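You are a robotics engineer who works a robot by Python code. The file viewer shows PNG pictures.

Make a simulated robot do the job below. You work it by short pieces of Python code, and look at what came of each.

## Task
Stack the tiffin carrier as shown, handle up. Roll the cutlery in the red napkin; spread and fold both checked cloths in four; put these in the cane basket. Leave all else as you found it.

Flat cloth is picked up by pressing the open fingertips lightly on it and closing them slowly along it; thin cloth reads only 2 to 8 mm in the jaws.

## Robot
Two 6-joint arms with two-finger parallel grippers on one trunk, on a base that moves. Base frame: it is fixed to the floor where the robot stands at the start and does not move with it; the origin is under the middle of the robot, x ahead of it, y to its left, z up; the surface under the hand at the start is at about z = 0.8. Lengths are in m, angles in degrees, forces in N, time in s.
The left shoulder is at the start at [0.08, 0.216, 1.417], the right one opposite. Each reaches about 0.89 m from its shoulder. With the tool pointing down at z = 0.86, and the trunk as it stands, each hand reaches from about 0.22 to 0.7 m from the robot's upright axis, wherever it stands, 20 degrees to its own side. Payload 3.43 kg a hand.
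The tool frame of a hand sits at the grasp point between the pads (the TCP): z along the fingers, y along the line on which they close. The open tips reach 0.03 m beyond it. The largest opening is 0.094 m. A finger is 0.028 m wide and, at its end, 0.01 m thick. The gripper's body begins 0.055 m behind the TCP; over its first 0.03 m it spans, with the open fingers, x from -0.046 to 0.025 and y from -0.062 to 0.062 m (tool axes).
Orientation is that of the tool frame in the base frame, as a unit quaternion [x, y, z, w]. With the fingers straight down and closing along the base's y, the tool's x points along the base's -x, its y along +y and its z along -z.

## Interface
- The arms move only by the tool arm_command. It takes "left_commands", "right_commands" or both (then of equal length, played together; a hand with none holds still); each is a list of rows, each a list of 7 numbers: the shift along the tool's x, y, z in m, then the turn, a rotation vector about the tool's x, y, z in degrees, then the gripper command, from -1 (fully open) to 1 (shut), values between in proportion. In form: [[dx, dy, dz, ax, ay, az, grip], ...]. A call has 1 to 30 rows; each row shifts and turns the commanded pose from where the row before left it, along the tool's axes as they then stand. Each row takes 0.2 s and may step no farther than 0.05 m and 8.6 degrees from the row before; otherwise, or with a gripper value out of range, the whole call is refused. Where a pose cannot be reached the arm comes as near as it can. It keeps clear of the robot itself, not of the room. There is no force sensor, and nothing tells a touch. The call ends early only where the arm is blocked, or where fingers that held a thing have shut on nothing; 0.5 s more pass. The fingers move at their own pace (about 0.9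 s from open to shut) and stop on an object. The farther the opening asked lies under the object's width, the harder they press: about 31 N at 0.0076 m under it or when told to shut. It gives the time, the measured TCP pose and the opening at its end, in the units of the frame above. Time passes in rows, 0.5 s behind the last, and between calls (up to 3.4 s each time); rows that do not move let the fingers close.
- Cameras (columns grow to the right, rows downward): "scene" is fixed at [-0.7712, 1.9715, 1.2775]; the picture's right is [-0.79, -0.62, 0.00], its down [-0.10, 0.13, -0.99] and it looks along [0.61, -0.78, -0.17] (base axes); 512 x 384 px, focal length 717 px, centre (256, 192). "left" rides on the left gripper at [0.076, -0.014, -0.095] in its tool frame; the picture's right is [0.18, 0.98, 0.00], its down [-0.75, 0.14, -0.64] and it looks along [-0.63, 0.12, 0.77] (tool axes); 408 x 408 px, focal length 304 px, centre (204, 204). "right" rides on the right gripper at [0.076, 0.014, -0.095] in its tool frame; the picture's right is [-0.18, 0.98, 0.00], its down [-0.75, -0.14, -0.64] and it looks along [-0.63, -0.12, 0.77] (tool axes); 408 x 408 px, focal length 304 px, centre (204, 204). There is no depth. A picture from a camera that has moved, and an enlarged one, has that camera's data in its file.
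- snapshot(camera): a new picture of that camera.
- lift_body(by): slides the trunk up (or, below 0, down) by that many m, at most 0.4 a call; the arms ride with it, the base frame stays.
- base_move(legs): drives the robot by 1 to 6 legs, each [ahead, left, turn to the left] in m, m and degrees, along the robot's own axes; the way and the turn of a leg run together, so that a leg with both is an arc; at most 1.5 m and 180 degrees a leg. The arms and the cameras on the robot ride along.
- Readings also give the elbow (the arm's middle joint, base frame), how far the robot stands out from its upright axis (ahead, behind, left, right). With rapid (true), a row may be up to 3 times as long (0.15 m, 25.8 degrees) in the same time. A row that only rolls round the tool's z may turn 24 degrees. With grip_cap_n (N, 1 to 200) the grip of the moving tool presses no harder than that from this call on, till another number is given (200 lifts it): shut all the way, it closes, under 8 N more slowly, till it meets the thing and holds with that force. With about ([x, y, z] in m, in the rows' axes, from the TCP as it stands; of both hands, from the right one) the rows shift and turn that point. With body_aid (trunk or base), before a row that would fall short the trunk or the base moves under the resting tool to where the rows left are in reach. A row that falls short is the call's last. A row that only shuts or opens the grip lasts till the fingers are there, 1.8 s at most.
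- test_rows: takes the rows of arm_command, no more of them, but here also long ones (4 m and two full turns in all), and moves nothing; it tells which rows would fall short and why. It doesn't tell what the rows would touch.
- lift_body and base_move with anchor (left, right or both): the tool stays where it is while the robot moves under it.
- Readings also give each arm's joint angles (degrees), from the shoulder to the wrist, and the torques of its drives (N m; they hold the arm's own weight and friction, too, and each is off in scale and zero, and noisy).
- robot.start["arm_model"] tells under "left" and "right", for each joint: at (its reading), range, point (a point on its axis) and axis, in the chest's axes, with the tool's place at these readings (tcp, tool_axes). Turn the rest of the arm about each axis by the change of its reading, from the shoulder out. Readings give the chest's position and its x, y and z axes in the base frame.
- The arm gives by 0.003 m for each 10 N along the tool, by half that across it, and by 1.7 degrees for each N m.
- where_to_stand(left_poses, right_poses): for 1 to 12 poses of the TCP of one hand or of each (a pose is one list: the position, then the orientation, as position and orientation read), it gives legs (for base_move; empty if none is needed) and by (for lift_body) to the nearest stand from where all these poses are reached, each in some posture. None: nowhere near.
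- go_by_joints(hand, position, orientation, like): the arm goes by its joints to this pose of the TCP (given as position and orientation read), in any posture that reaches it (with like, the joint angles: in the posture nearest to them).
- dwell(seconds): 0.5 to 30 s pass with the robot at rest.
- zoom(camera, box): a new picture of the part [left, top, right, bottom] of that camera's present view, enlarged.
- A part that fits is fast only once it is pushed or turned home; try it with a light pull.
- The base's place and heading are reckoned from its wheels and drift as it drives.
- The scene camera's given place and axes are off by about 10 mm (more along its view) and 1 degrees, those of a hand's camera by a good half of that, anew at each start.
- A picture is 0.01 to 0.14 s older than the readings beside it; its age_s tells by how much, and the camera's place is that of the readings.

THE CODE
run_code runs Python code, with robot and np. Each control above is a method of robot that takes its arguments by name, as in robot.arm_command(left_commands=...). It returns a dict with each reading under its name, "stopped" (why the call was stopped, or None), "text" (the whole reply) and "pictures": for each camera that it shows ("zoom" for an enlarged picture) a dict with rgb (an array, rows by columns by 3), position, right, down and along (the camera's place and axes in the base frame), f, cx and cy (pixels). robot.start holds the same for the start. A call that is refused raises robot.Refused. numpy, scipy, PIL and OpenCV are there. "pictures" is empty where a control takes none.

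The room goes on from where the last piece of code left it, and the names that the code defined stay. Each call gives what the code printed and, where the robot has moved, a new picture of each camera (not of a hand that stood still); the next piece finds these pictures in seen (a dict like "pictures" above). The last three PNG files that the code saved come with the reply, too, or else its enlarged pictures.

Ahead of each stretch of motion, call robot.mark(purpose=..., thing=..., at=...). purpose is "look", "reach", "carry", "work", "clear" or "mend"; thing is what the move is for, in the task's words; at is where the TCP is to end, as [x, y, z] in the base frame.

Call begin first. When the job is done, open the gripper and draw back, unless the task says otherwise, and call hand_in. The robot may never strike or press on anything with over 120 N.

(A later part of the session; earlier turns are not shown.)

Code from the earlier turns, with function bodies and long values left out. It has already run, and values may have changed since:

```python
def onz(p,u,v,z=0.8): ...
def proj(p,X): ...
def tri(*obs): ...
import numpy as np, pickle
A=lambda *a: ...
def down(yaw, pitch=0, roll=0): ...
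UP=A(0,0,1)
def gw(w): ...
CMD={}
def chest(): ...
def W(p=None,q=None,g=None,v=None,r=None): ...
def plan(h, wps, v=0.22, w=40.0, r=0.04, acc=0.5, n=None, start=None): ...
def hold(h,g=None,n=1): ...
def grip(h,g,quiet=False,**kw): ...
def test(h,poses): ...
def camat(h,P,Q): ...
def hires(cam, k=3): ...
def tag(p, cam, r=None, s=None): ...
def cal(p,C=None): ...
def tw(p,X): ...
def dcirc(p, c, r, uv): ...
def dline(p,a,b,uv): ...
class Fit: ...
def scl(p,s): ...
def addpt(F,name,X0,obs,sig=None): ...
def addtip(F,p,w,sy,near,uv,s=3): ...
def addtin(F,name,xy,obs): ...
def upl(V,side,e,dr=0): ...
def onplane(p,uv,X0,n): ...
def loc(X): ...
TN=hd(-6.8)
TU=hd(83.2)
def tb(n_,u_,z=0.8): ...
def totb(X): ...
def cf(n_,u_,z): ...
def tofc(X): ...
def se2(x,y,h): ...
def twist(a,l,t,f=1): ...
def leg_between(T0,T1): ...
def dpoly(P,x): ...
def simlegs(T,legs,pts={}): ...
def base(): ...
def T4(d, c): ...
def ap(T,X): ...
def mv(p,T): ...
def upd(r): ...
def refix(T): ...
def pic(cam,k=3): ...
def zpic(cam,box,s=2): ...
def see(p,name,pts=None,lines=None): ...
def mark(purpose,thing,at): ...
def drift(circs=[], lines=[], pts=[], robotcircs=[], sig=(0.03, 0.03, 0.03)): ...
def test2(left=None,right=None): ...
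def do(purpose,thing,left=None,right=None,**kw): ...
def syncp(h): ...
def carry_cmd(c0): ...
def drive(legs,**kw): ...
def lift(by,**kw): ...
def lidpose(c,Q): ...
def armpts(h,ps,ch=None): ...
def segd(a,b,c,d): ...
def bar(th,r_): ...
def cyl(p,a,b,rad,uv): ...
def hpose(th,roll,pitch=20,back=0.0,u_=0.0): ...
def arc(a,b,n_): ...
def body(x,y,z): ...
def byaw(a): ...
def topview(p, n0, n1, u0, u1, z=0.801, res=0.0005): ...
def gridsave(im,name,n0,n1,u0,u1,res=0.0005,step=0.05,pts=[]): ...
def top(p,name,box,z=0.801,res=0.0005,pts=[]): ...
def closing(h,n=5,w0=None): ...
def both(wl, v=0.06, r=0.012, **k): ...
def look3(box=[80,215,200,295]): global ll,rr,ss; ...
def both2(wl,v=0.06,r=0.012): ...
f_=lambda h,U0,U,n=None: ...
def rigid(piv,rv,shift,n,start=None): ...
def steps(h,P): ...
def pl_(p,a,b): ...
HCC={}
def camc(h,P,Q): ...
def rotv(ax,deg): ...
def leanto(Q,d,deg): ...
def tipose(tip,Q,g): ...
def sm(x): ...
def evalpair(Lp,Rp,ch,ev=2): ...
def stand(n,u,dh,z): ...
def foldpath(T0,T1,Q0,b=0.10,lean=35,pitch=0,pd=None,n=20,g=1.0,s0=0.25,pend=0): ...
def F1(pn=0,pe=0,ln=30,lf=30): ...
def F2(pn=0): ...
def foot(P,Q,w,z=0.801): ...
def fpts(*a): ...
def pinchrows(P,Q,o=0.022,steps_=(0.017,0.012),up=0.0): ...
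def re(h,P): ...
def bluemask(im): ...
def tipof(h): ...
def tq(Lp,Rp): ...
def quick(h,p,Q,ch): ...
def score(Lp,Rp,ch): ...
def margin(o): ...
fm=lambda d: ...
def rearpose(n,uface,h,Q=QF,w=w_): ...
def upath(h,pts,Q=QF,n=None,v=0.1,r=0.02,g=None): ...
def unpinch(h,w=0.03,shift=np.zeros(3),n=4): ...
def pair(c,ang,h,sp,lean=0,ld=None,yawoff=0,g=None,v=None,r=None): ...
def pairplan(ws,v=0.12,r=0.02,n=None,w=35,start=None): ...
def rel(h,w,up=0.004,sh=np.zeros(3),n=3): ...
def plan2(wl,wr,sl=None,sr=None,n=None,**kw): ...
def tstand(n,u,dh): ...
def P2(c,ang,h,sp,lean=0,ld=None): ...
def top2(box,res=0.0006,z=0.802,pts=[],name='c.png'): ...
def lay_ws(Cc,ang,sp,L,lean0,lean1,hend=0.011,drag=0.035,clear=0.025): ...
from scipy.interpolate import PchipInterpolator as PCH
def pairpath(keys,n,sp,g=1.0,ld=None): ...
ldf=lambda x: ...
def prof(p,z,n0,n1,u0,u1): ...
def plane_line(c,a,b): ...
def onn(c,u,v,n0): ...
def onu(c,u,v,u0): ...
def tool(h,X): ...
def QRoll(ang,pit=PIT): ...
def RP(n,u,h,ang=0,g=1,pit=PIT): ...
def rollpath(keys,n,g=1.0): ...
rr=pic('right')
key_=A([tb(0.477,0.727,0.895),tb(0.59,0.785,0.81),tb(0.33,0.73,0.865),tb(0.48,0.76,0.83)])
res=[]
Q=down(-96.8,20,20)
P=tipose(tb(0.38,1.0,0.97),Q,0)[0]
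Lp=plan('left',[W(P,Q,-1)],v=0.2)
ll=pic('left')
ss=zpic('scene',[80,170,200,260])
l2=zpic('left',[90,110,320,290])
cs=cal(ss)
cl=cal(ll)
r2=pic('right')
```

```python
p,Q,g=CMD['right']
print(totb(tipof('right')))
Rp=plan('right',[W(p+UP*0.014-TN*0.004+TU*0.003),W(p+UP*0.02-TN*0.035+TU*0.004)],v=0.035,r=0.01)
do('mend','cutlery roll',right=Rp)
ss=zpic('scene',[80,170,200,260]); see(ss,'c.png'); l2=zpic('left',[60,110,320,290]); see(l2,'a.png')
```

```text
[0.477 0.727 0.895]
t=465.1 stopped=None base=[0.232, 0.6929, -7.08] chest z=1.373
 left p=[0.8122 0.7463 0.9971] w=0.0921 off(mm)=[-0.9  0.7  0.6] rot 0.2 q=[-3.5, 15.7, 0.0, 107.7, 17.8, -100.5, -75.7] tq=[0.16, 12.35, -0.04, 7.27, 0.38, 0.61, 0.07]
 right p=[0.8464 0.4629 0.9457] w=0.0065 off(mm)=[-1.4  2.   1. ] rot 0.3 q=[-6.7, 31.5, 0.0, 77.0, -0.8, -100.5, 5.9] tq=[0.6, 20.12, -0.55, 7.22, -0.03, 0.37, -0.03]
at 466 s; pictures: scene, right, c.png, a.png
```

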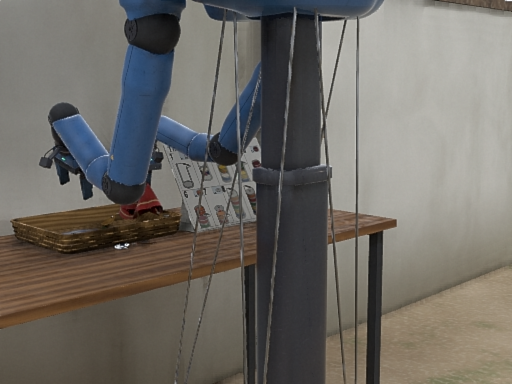

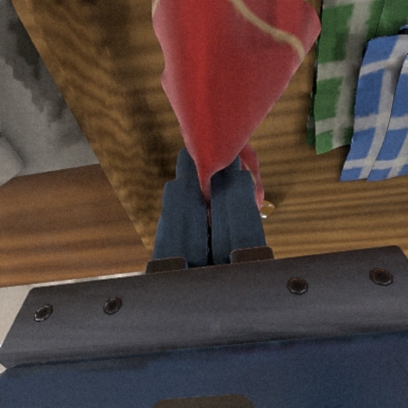

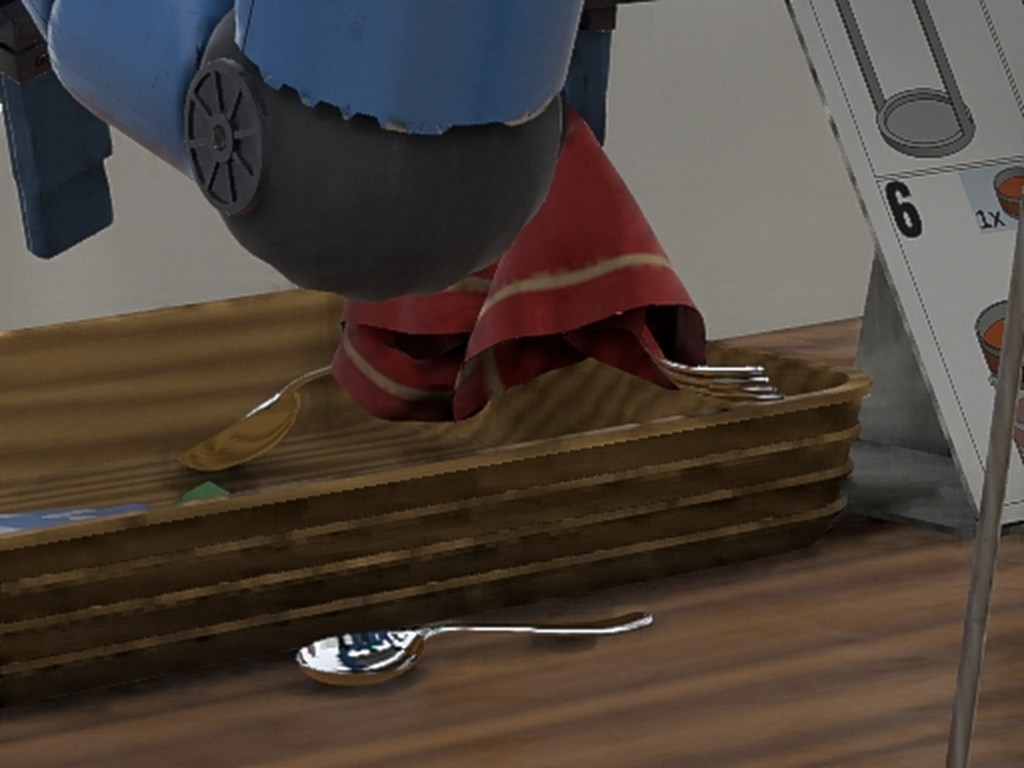

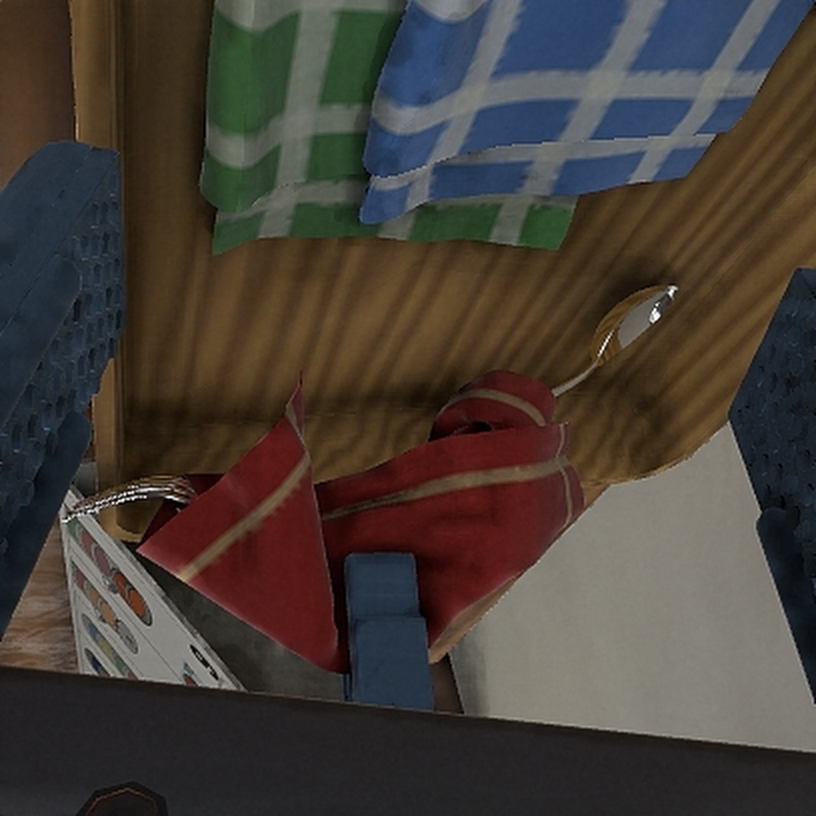

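```python
p,Q,g=CMD['right']
Rp=plan('right',[W(p-TN*0.06+TU*0.002),W(p-TN*0.135+TU*0.002-UP*0.003)],v=0.05,r=0.01)
do('mend','red napkin with fork',right=Rp)
ss=zpic('scene',[80,170,200,260]); see(ss,'c.png'); ll=pic('left'); see(ll,'a.png')
```

```text
t=469.3 stopped=None base=[0.232, 0.6929, -7.08] chest z=1.373
 left p=[0.8122 0.7463 0.997 ] w=0.0921 off(mm)=[-0.9  0.7  0.5] rot 0.2 q=[-3.5, 15.7, 0.0, 107.7, 17.8, -100.5, -75.7] tq=[-0.06, 12.15, -0.41, 7.29, 0.42, 0.64, 0.08]
 right p=[0.7127 0.4806 0.9439] w=0.0065 off(mm)=[-1.2  1.8  2.2] rot 0.3 q=[-9.1, 10.9, 0.0, 108.3, -1.2, -111.3, 8.0] tq=[-0.22, 12.64, -0.25, 6.89, -0.14, 0.22, -0.01]
at 470 s; pictures: scene, right, c.png, a.png
```

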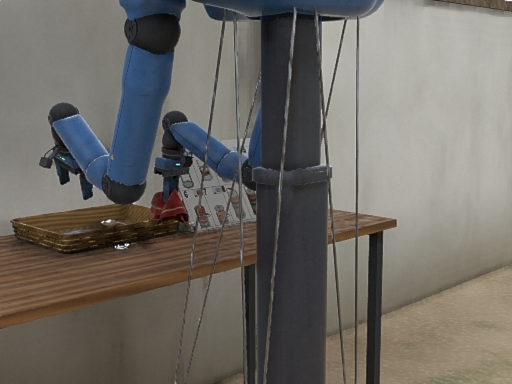

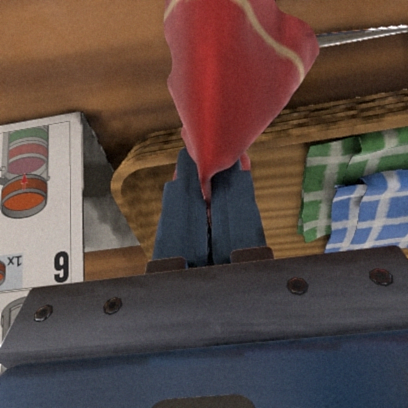

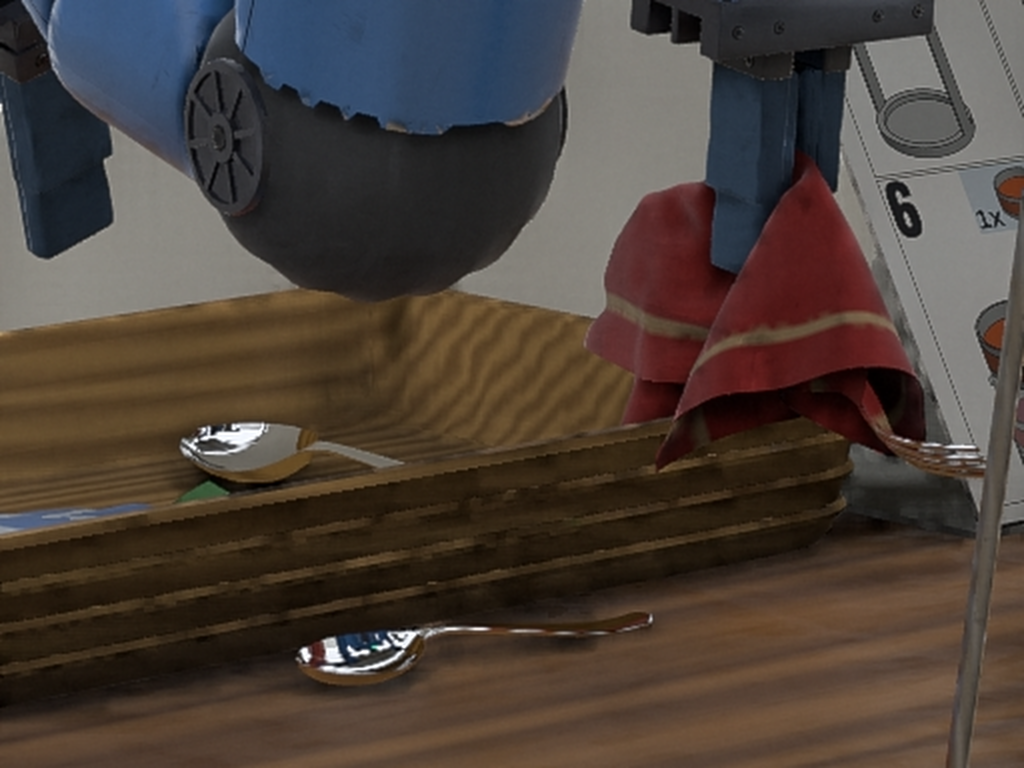

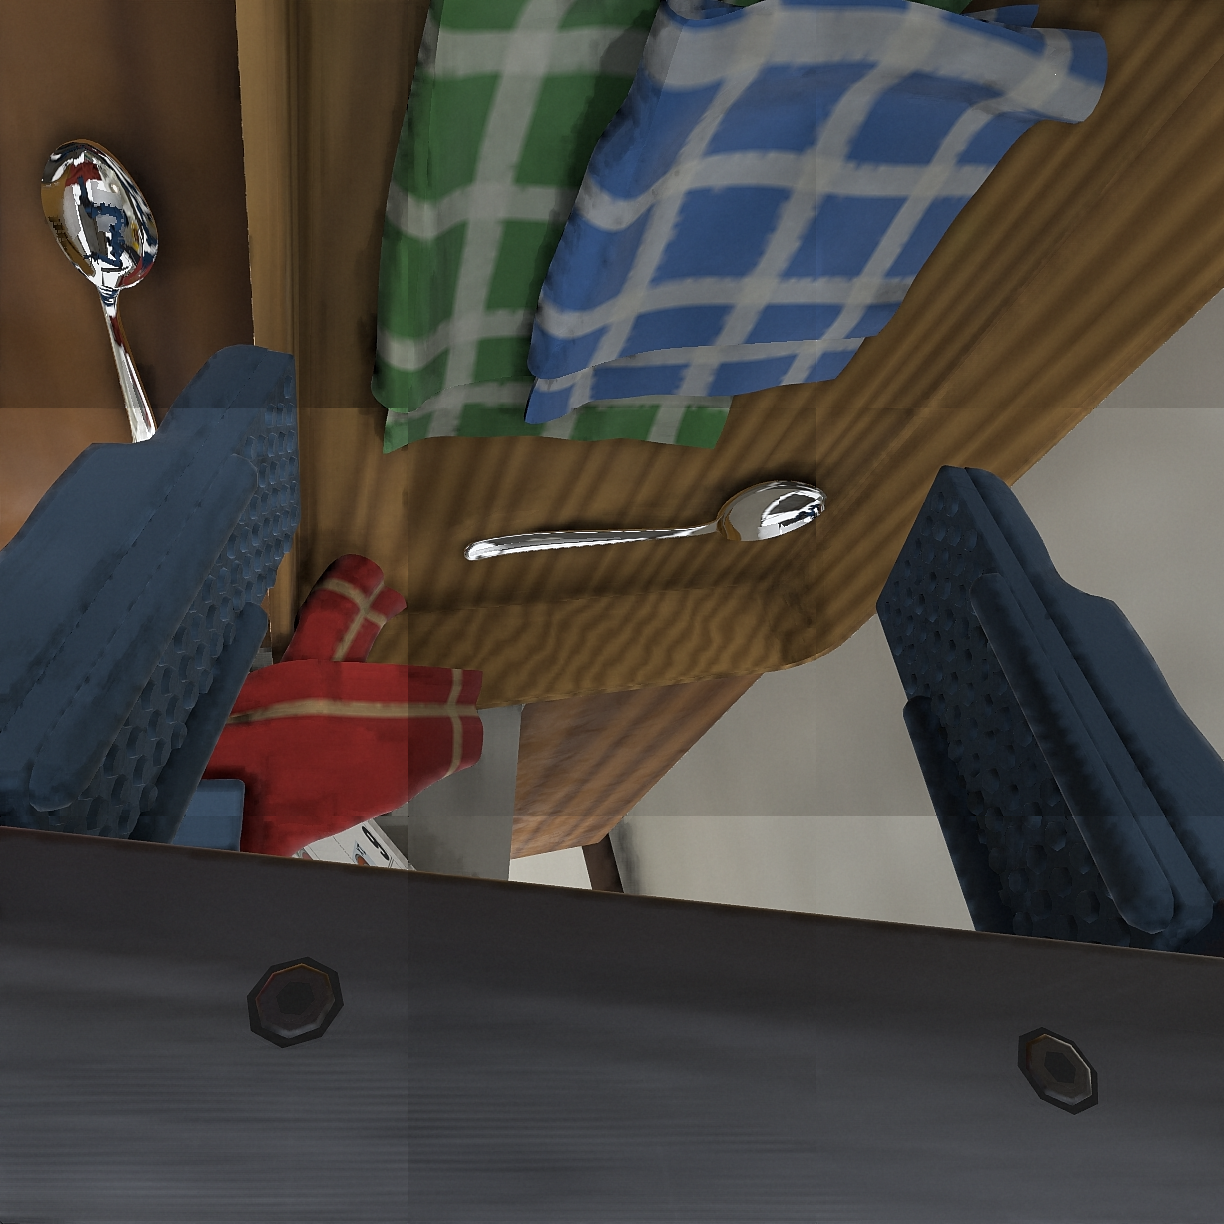

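```python
cs=cal(ss);cl=cal(ll)
X,e=tri((cs,180,445),(cl,826,497)); print('tip',totb(X),e); X,e=tri((cs,315,443),(cl,718,526)); print('neck',totb(X),e)
print('end',totb(onz(cl,466,551,0.811)),'mid',totb(onz(cl,600,538,0.814)),'neck',totb(onz(cl,718,526,0.822)),'tip',totb(onz(cl,826,497,0.822)))
ll_spoon=ll
print(totb(tipof('right')))
def RQ(ang,lean): return leanto(down(83.2+ang),TN,lean)
K=np.array([[0,0.307,0.733,0.912,-90,8],[1.2,0.255,0.731,0.928,-90,12],[2.4,0.195,0.722,0.918,-82,14],[3.6,0.172,0.695,0.868,-65,10],[5.0,0.188,0.655,0.826,-55,4]])
f_=PCH(K[:,0],K[:,1:],axis=0)
Rp=[]
for t in np.linspace(0,5,26)[1:]:
    x=f_(t); Rp.append(tipose(tb(x[0],x[1],x[2]),RQ(x[3],x[4]),1.0))
print(steps('right',Rp)); print(fm(score([CMD['left']]*len(Rp),Rp,chest())))
do('mend','red napkin with fork',right=Rp)
look3([100,180,240,285])
```

```text
tip [0.6084 0.7805 0.8185] [0.002242229914621964, 0.002242229914622156]
neck [0.5515 0.7608 0.8225] [0.0003422492206651663, 0.0003422492206652369]
end [0.428 0.734 0.811] mid [0.4946 0.7433 0.814 ] neck [0.5518 0.7606 0.822 ] tip [0.6051 0.782  0.822 ]
[0.307 0.733 0.912]
(np.float64(0.011868912087314252), np.float64(3.3833249204443434))
{'q1L': 3.67, 'q1R': 11.105, 'D': 0.464, 'q6': 105.452, 'gap': 0.323}
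t=475.8 stopped=None base=[0.232, 0.6928, -7.08] chest z=1.373
 left p=[0.8124 0.7463 0.9969] w=0.0921 off(mm)=[-0.7  0.7  0.4] rot 0.2 q=[-3.5, 15.7, 0.0, 107.7, 17.8, -100.4, -75.7] tq=[0.28, 12.72, -0.4, 7.36, 0.44, 0.61, 0.01]
 right p=[0.5872 0.4173 0.8579] w=0.0065 off(mm)=[-1.4  2.1  2. ] rot 0.3 q=[2.7, -9.3, 0.0, 115.5, 0.0, -102.3, -38.3] tq=[0.47, 7.38, -0.51, 6.97, -0.15, 0.31, -0.06]
at 476 s; pictures: scene, right, a.png, b.png, c.png
```

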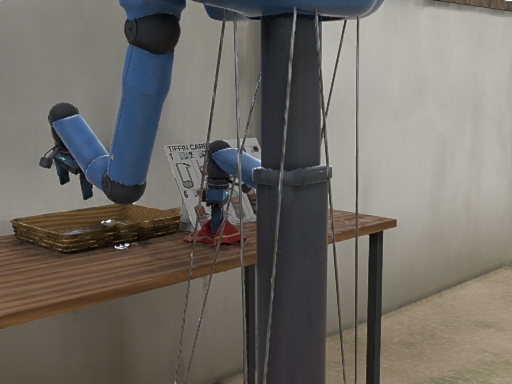

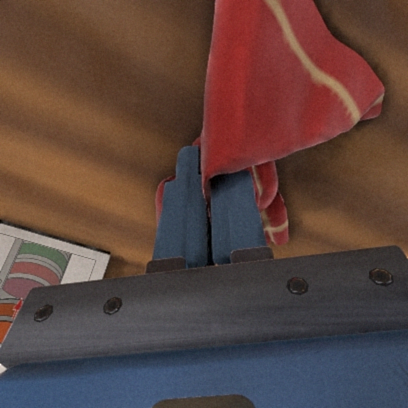

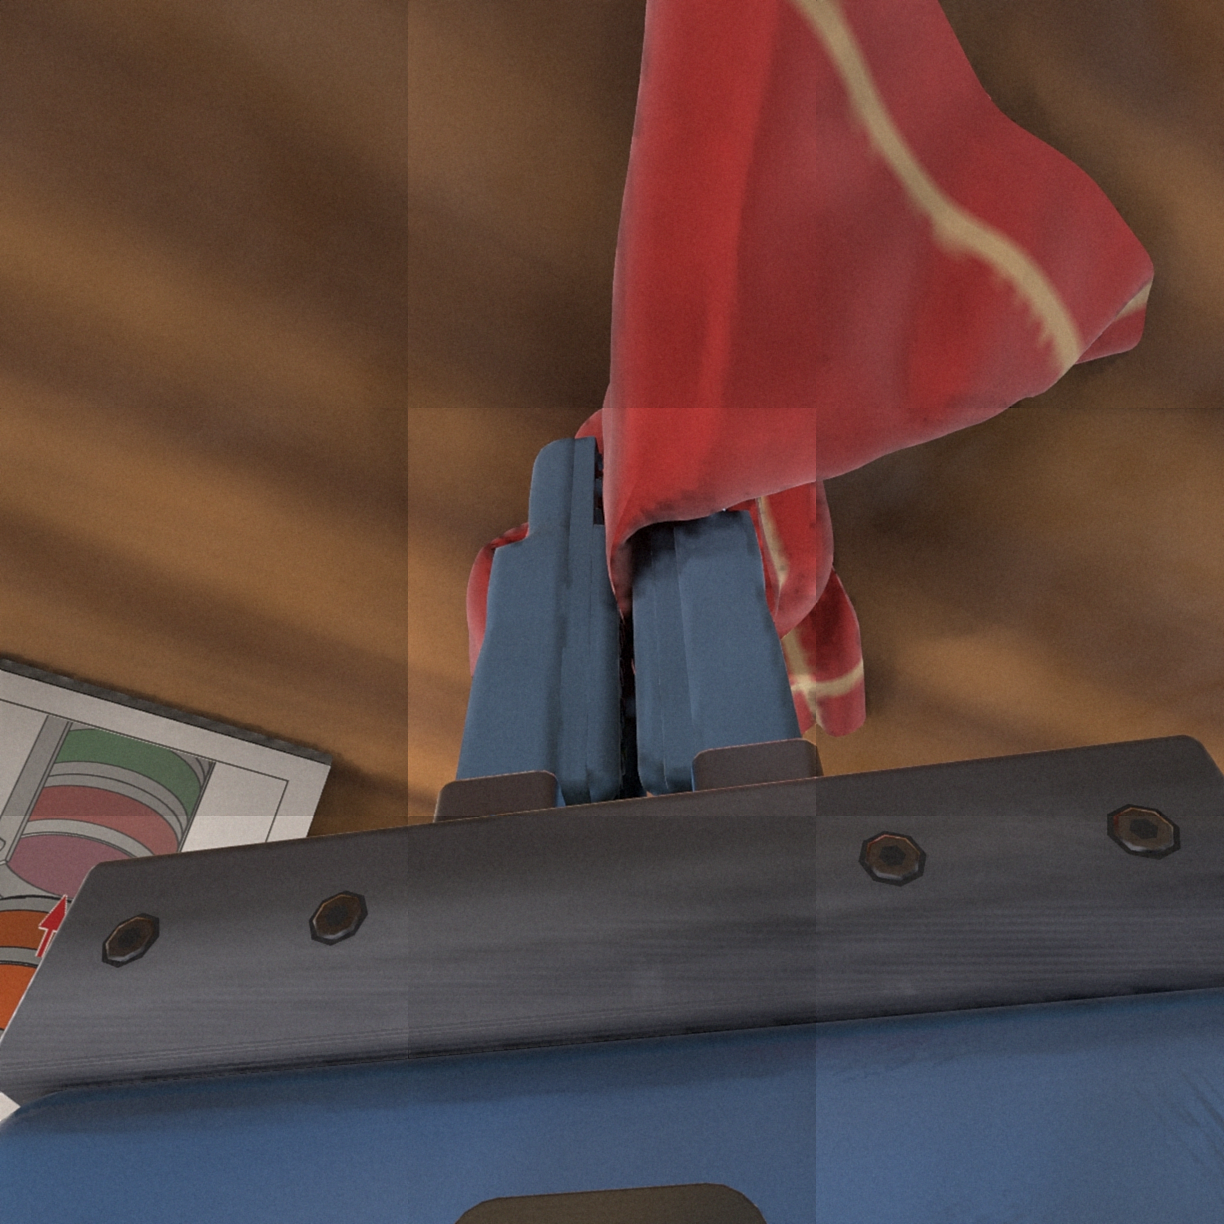

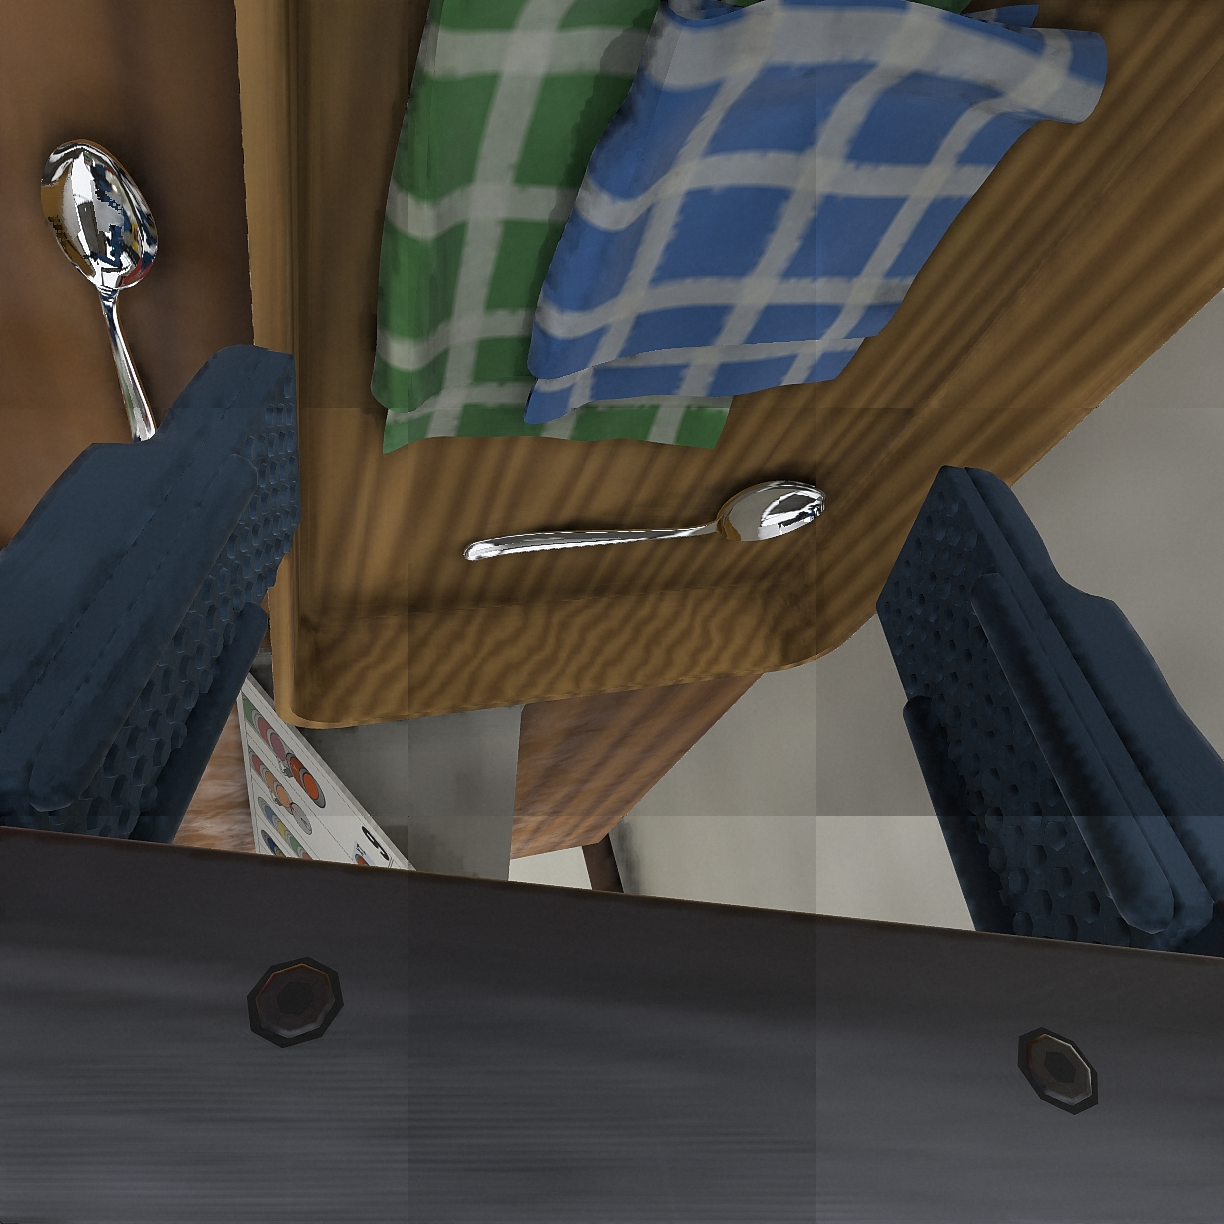

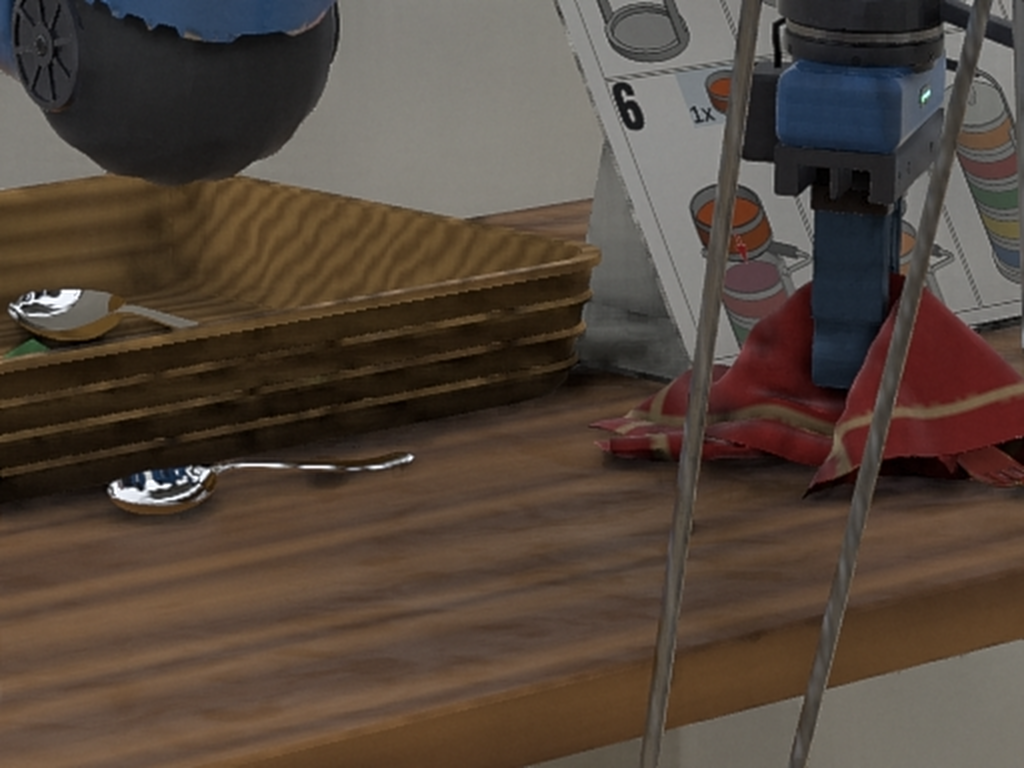

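```python
p,Q,g=CMD['right']
R1=[(p+UP*0.001*k,Q,gw(w_)) for k,w_ in ((1,0.016),(2,0.028),(3,0.036))]
Qr=RQ(-55,20); Pr=tipose(tb(0.14,0.615,0.925),Qr,0)[0]
R2=plan('right',[W(p+UP*0.05+TN*0.0,RQ(-55,12),gw(0.05),v=0.1),W(Pr,Qr,gw(0.07))],start=R1[-1],v=0.15,r=0.03)
Ql=leanto(down(-96.8-30),TN,14); Pl=tipose(tb(0.26,0.83,0.93),Ql,0)[0]
Rp=R1+R2
Lp=plan('left',[W(Pl,Ql,gw(0.07))],n=len(Rp))
print(len(Lp),len(Rp),steps('left',Lp),steps('right',Rp),fm(score(Lp,Rp,chest())),tq(Lp,Rp))
if tq(Lp,Rp)[0]:
    do('mend','red napkin',left=Lp,right=Rp)
    look3([150,190,270,280])
```

```text
10 10 (np.float64(0.029881639133602967), np.float64(5.623770392089779)) (np.float64(0.02649445368035136), np.float64(2.9903492104851668)) {'q1L': 40.071, 'q1R': -3.175, 'D': 0.476, 'q6': 102.195, 'gap': 0.256} (True, '')
t=478.6 stopped=None base=[0.232, 0.6929, -7.08] chest z=1.373
 left p=[0.675  0.5819 0.9599] w=0.0711 off(mm)=[-0.7  0.8  0.8] rot 0.5 q=[-39.9, 14.8, 0.0, 105.2, -9.2, -108.6, -83.4] tq=[0.08, 12.13, -0.33, 6.89, -0.03, 0.4, 0.04]
 right p=[0.5267 0.3845 0.9555] w=0.0707 off(mm)=[-1.4  2.3  2.3] rot 0.1 q=[17.0, -22.6, 0.0, 142.1, 6.0, -100.3, -50.4] tq=[-0.21, 2.53, -1.57, 7.5, -0.02, 0.53, 0.02]
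at 479 s; pictures: scene, right, left, a.png, b.png, c.png
```

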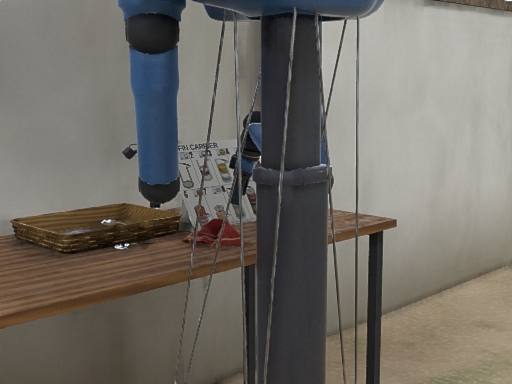

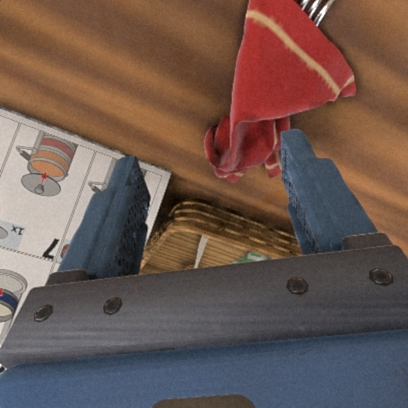

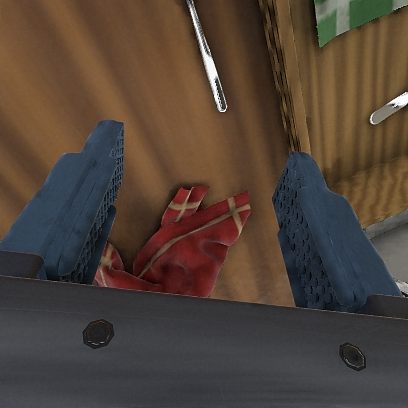

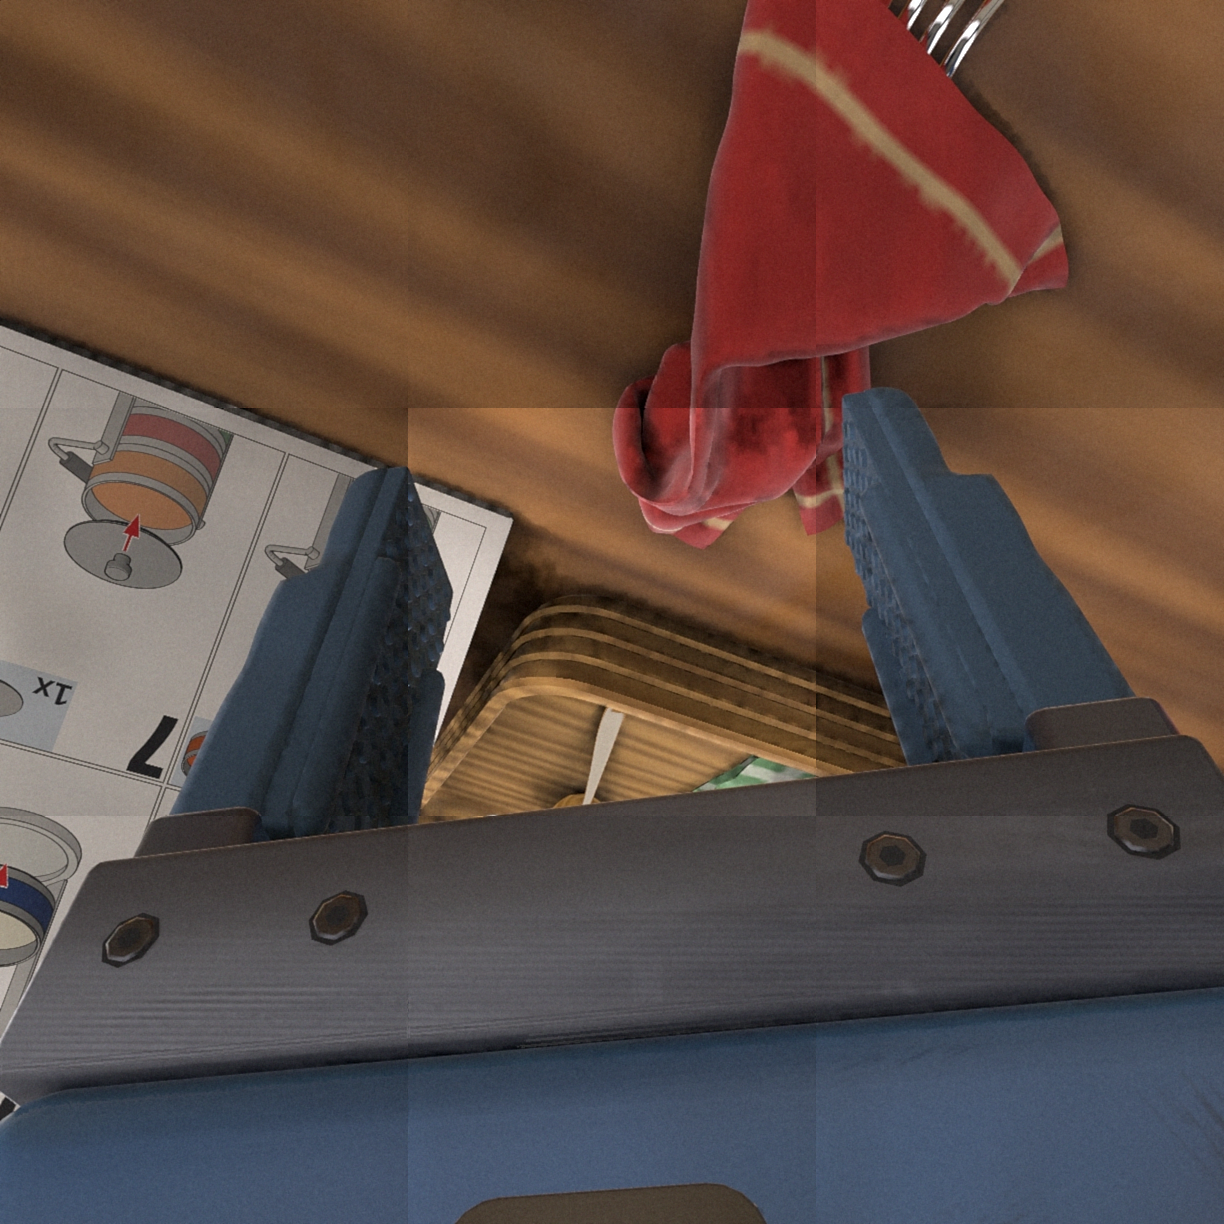

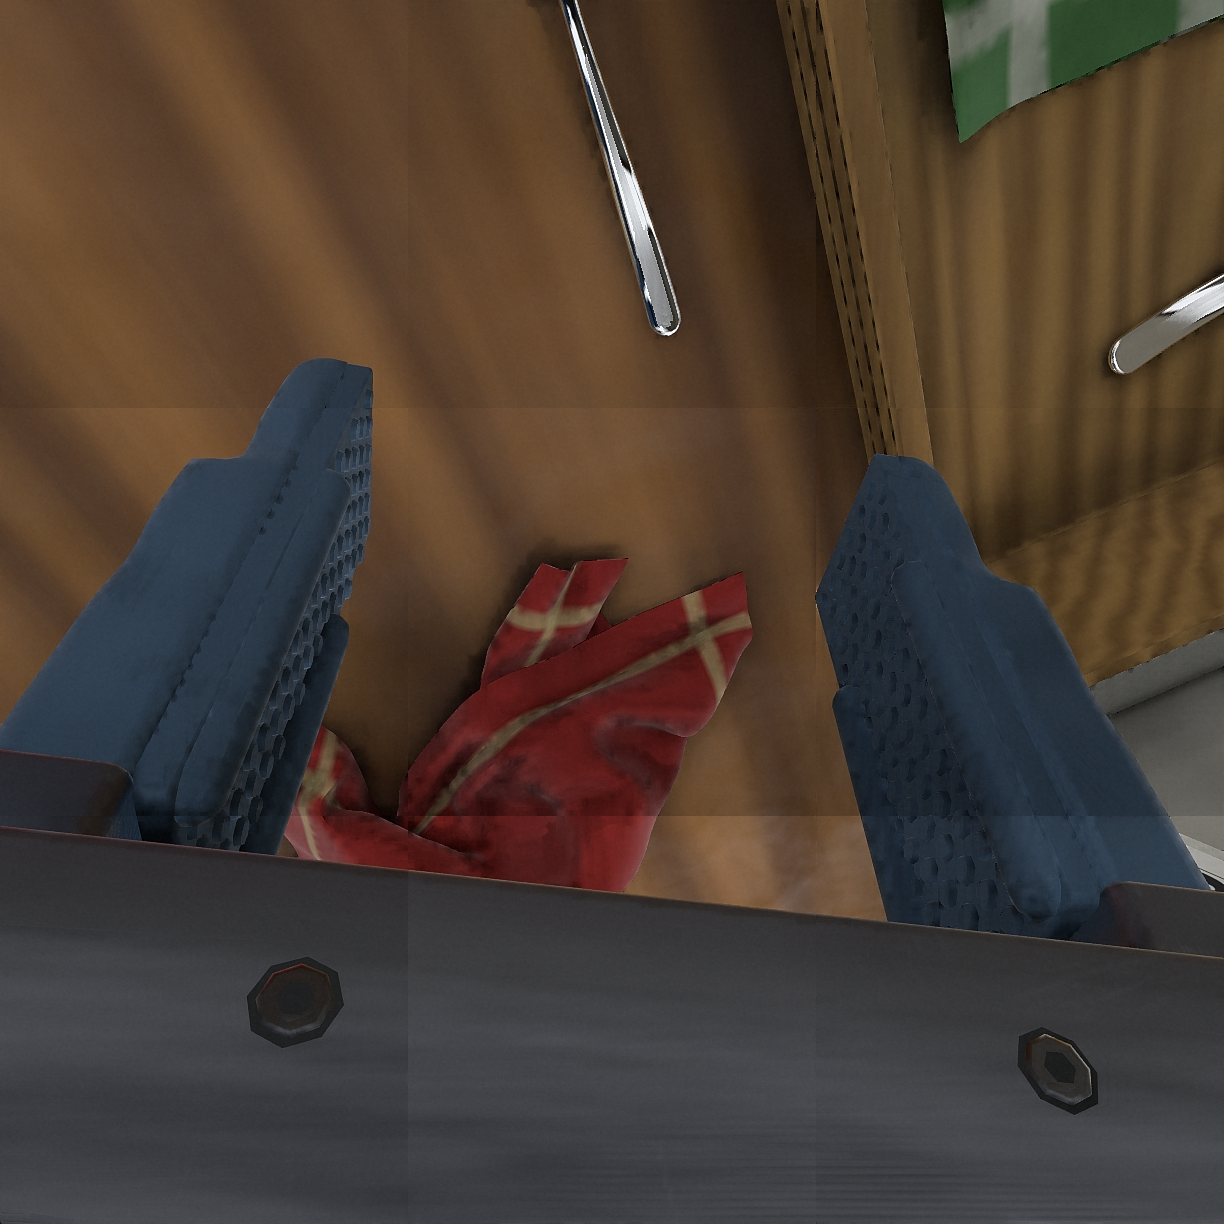

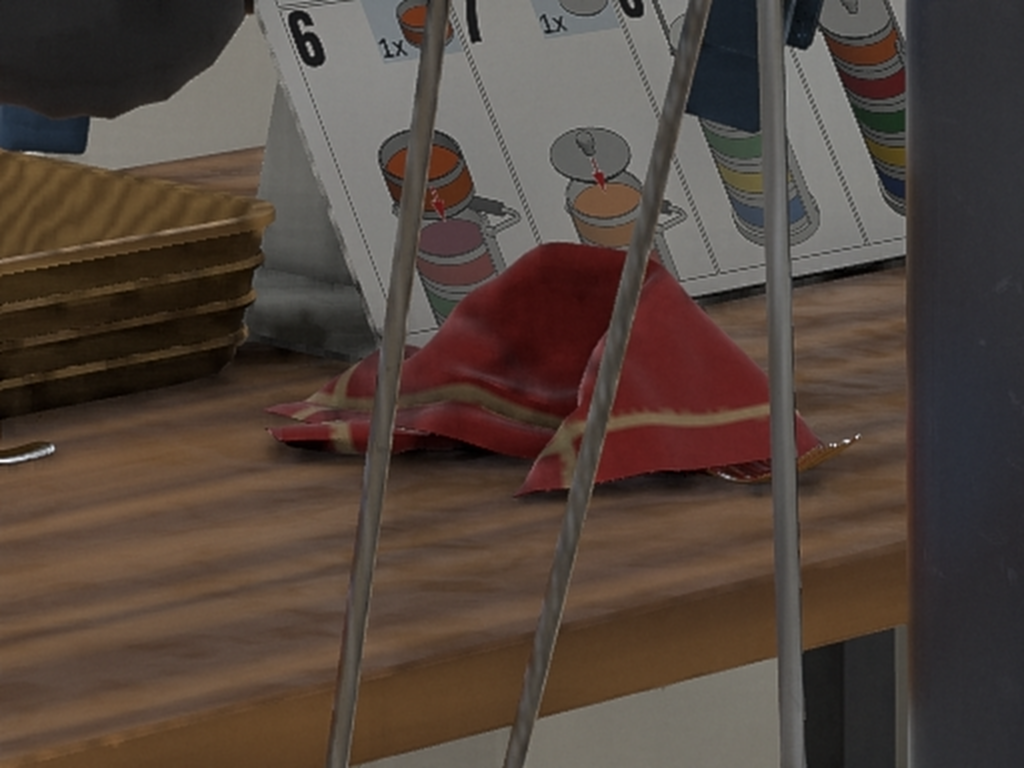

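```python
cs=cal(ss);cl=cal(ll);cr=cal(rr)
for nm,obs in [('C2 far outer',[(cs,264,411),(cl,744,573),(cr,707,547)]),('C3 inner',[(cs,265,429),(cl,628,559),(cr,808,535)]),('C1 near',[(cs,514,496),(cr,1066,288)]),('C1 cross',[(cs,568,432),(cr,1020,280)]),('C2 cross',[(cs,320,398),(cl,699,636)]),('top',[(cs,560,243),(cr,660,510)])]:
    X,e=tri(*obs); print(nm,totb(X),np.round(e,4))
top2((0.03,0.35,0.55,0.85),res=0.0005,z=0.81)
print(totb(onz(cl,667,333,0.803)),totb(onz(cl,570,0,0.811)),totb(onz(cl,1112,362,0.811)))
```

```text
C2 far outer [0.2957 0.7054 0.8004] [0.0017 0.0017 0.0017]
C3 inner [0.2614 0.7324 0.8039] [0.0021 0.0016 0.001 ]
C1 near [0.1352 0.7315 0.8003] [0.0012 0.0012]
C1 cross [0.1314 0.7092 0.8182] [0.0024 0.0024]
C2 cross [0.2738 0.6967 0.8093] [0.0033 0.0033]
top [0.2064 0.6483 0.866 ] [0.0013 0.0013]
[0.2957 0.7963 0.803 ] [0.2967 0.88   0.811 ] [0.427  0.7297 0.811 ]
at 479 s; pictures: t1.png, t2.png, c.png
```

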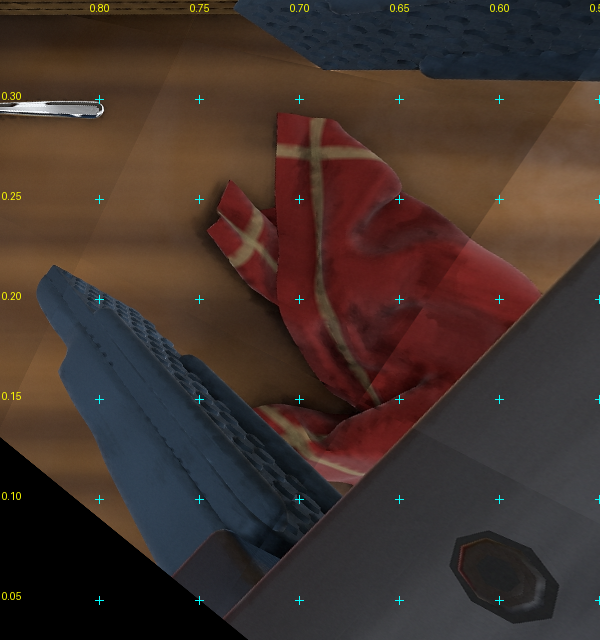

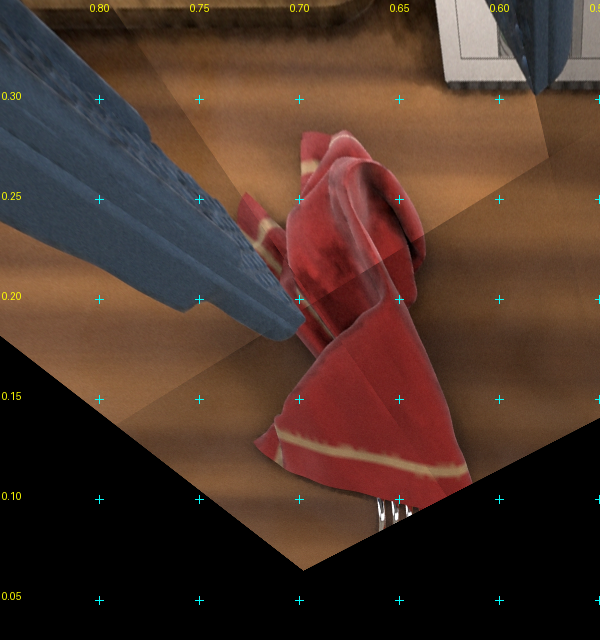

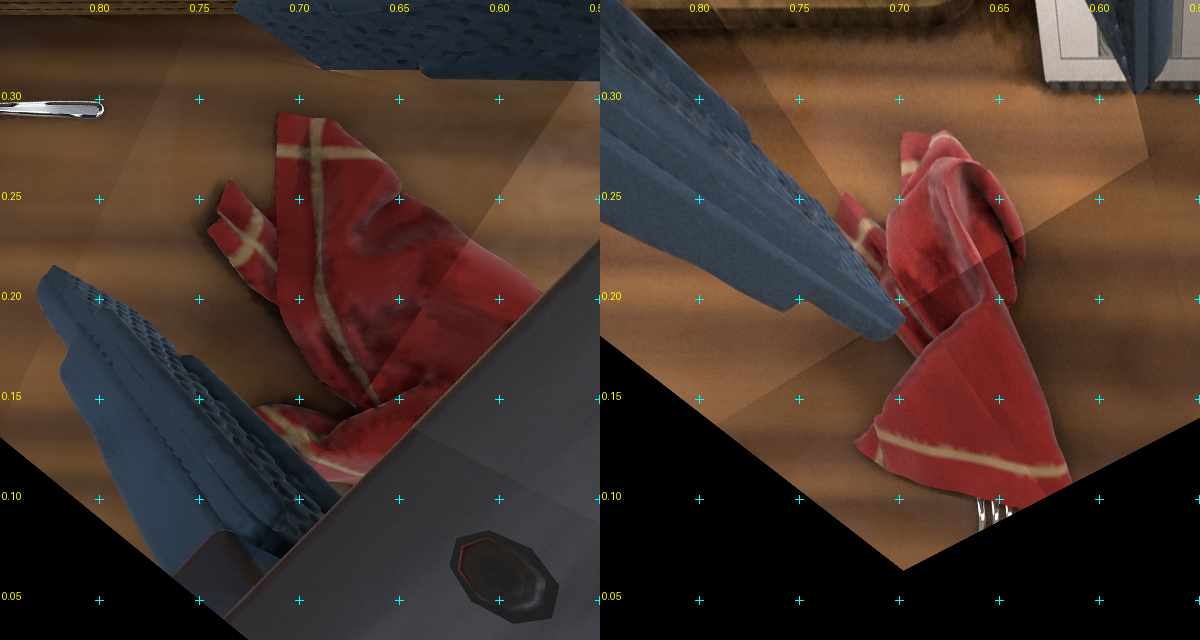

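```python
print(robot.start['arm_model']['left']['range'])
def HP(h,n,u,hh,ang=0,lean=0,ld=None,g=1.0):
    Q=down((-96.8 if h=='left' else 83.2)+ang)
    if lean: Q=leanto(Q,TN if ld is None else ld,lean)
    return tipose(tb(n,u,0.8+hh),Q,g)
def chz(z,dn=0,du=0):
    c,M=chest(); c=c+TN*dn+TU*du; c=c.copy(); c[2]=z; return (c,M)
for z in (1.373,1.44,1.5):
    ch=chz(z)
    print('chest',z)
    for nm,L_,R_ in [('pinch',HP('left',0.272,0.686,0,-90),HP('right',0.133,0.703,0,-90)),
        ('mid',HP('left',0.29,0.74,0.13,-75,12),HP('right',0.11,0.70,0.13,-75,12)),
        ('hang',HP('left',0.26,0.98,0.27,0,30),HP('right',0.26,0.78,0.27,0,30)),
        ('lay end',HP('left',0.045,0.98,0.005,0,0),HP('right',0.045,0.78,0.005,0,0)),
        ('lay end lean',HP('left',0.045,0.98,0.005,0,15),HP('right',0.045,0.78,0.005,0,15)),
        ('basket',HP('left',0.41,0.99,0.03,0,10),HP('right',0.41,0.77,0.03,0,10)),
        ('spoon',HP('left',0.2,1.1,0.1,0,10),HP('right',0.515,0.748,0.009,-78,25))]:
        print('  ',nm,fm(score([L_],[R_],ch)),evalpair([L_],[R_],ch)[0:1],evalpair([L_],[R_],ch)[5])
```

```text
[[-107.0, 107.0], [-66.0, 124.0], [0.0, 0.0], [2.0, 147.0], [-164.0, 164.0], [-115.0, 115.0], [-172.0, 172.0]]
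chest 1.373
   pinch {'q1L': 46.54, 'q1R': 6.994, 'D': 0.666, 'q6': 93.781, 'gap': 0.095} ({'left': (0.0, 0), 'right': (0.0, 0)},) [39, 116]
   mid {'q1L': 44.944, 'q1R': 8.612, 'D': 0.556, 'q6': 103.332, 'gap': 0.151} ({'left': (0.0, 0), 'right': (0.0, 0)},) [84, 144]
   hang {'q1L': 25.151, 'q1R': 22.281, 'D': 0.307, 'q6': 113.994, 'gap': 0.2} ({'left': (11.7, 0), 'right': (11.2, 0)},) [140, 141]
   lay end {'q1L': 36.872, 'q1R': 32.802, 'D': 0.392, 'q6': 92.43, 'gap': 0.2} ({'left': (0.0, 0), 'right': (0.0, 0)},) [123, 124]
   lay end lean {'q1L': 49.94, 'q1R': 45.258, 'D': 0.378, 'q6': 78.379, 'gap': 0.2} ({'left': (0.0, 0), 'right': (0.0, 0)},) [126, 127]
   basket {'q1L': 12.873, 'q1R': 11.511, 'D': 0.591, 'q6': 80.922, 'gap': 0.22} ({'left': (0.0, 0), 'right': (0.0, 0)},) [73, 73]
   spoon {'q1L': 0.711, 'q1R': 8.292, 'D': 0.647, 'q6': 102.504, 'gap': 0.382} ({'left': (0.0, 0), 'right': (0.0, 0)},) [128, 50]
chest 1.44
   pinch {'q1L': 46.54, 'q1R': 6.994, 'D': 0.702, 'q6': 180.0, 'gap': 0.0} ({'left': (13.4, 0), 'right': (0.0, 0)},) [12, 104]
   mid {'q1L': 44.944, 'q1R': 8.612, 'D': 0.585, 'q6': 89.115, 'gap': 0.153} ({'left': (0.0, 0), 'right': (0.0, 0)},) [75, 134]
   hang {'q1L': 25.151, 'q1R': 22.281, 'D': 0.335, 'q6': 100.015, 'gap': 0.2} ({'left': (0.0, 0), 'right': (0.0, 0)},) [134, 135]
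   lay end {'q1L': 36.872, 'q1R': 32.802, 'D': 0.45, 'q6': 80.607, 'gap': 0.2} ({'left': (0.0, 0), 'right': (0.0, 0)},) [110, 111]
   lay end lean {'q1L': 49.94, 'q1R': 45.258, 'D': 0.439, 'q6': 67.215, 'gap': 0.2} ({'left': (0.0, 0), 'right': (0.0, 0)},) [113, 114]
   basket {'q1L': 12.873, 'q1R': 11.511, 'D': 0.629, 'q6': 68.08, 'gap': 0.22} ({'left': (0.0, 0), 'right': (0.0, 0)},) [59, 59]
   spoon {'q1L': 0.711, 'q1R': 8.292, 'D': 0.686, 'q6': 180.0, 'gap': 0.0} ({'left': (0.0, 0), 'right': (1.7, 0)},) [118, 12]
chest 1.5
   pinch {'q1L': 46.54, 'q1R': 6.994, 'D': 0.739, 'q6': 180.0, 'gap': 0.0} ({'left': (41.6, 0), 'right': (0.0, 0)},) [12, 91]
   mid {'q1L': 44.944, 'q1R': 8.612, 'D': 0.616, 'q6': 77.895, 'gap': 0.156} ({'left': (0.0, 0), 'right': (0.0, 0)},) [64, 124]
   hang {'q1L': 25.151, 'q1R': 22.281, 'D': 0.369, 'q6': 88.068, 'gap': 0.2} ({'left': (0.0, 0), 'right': (0.0, 0)},) [128, 128]
   lay end {'q1L': 36.872, 'q1R': 32.802, 'D': 0.504, 'q6': 70.258, 'gap': 0.2} ({'left': (0.0, 0), 'right': (0.0, 0)},) [98, 98]
   lay end lean {'q1L': 49.94, 'q1R': 45.258, 'D': 0.496, 'q6': 57.497, 'gap': 0.2} ({'left': (0.0, 0), 'right': (0.0, 0)},) [100, 101]
   basket {'q1L': 12.873, 'q1R': 11.511, 'D': 0.667, 'q6': 53.023, 'gap': 0.22} ({'left': (0.0, 0), 'right': (0.0, 0)},) [38, 39]
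   spoon {'q1L': 0.711, 'q1R': 8.292, 'D': 0.724, 'q6': 180.0, 'gap': 0.0} ({'left': (0.0, 0), 'right': (36.8, 0)},) [108, 12]
at 479 s; pictures: none, as the robot has not moved
```

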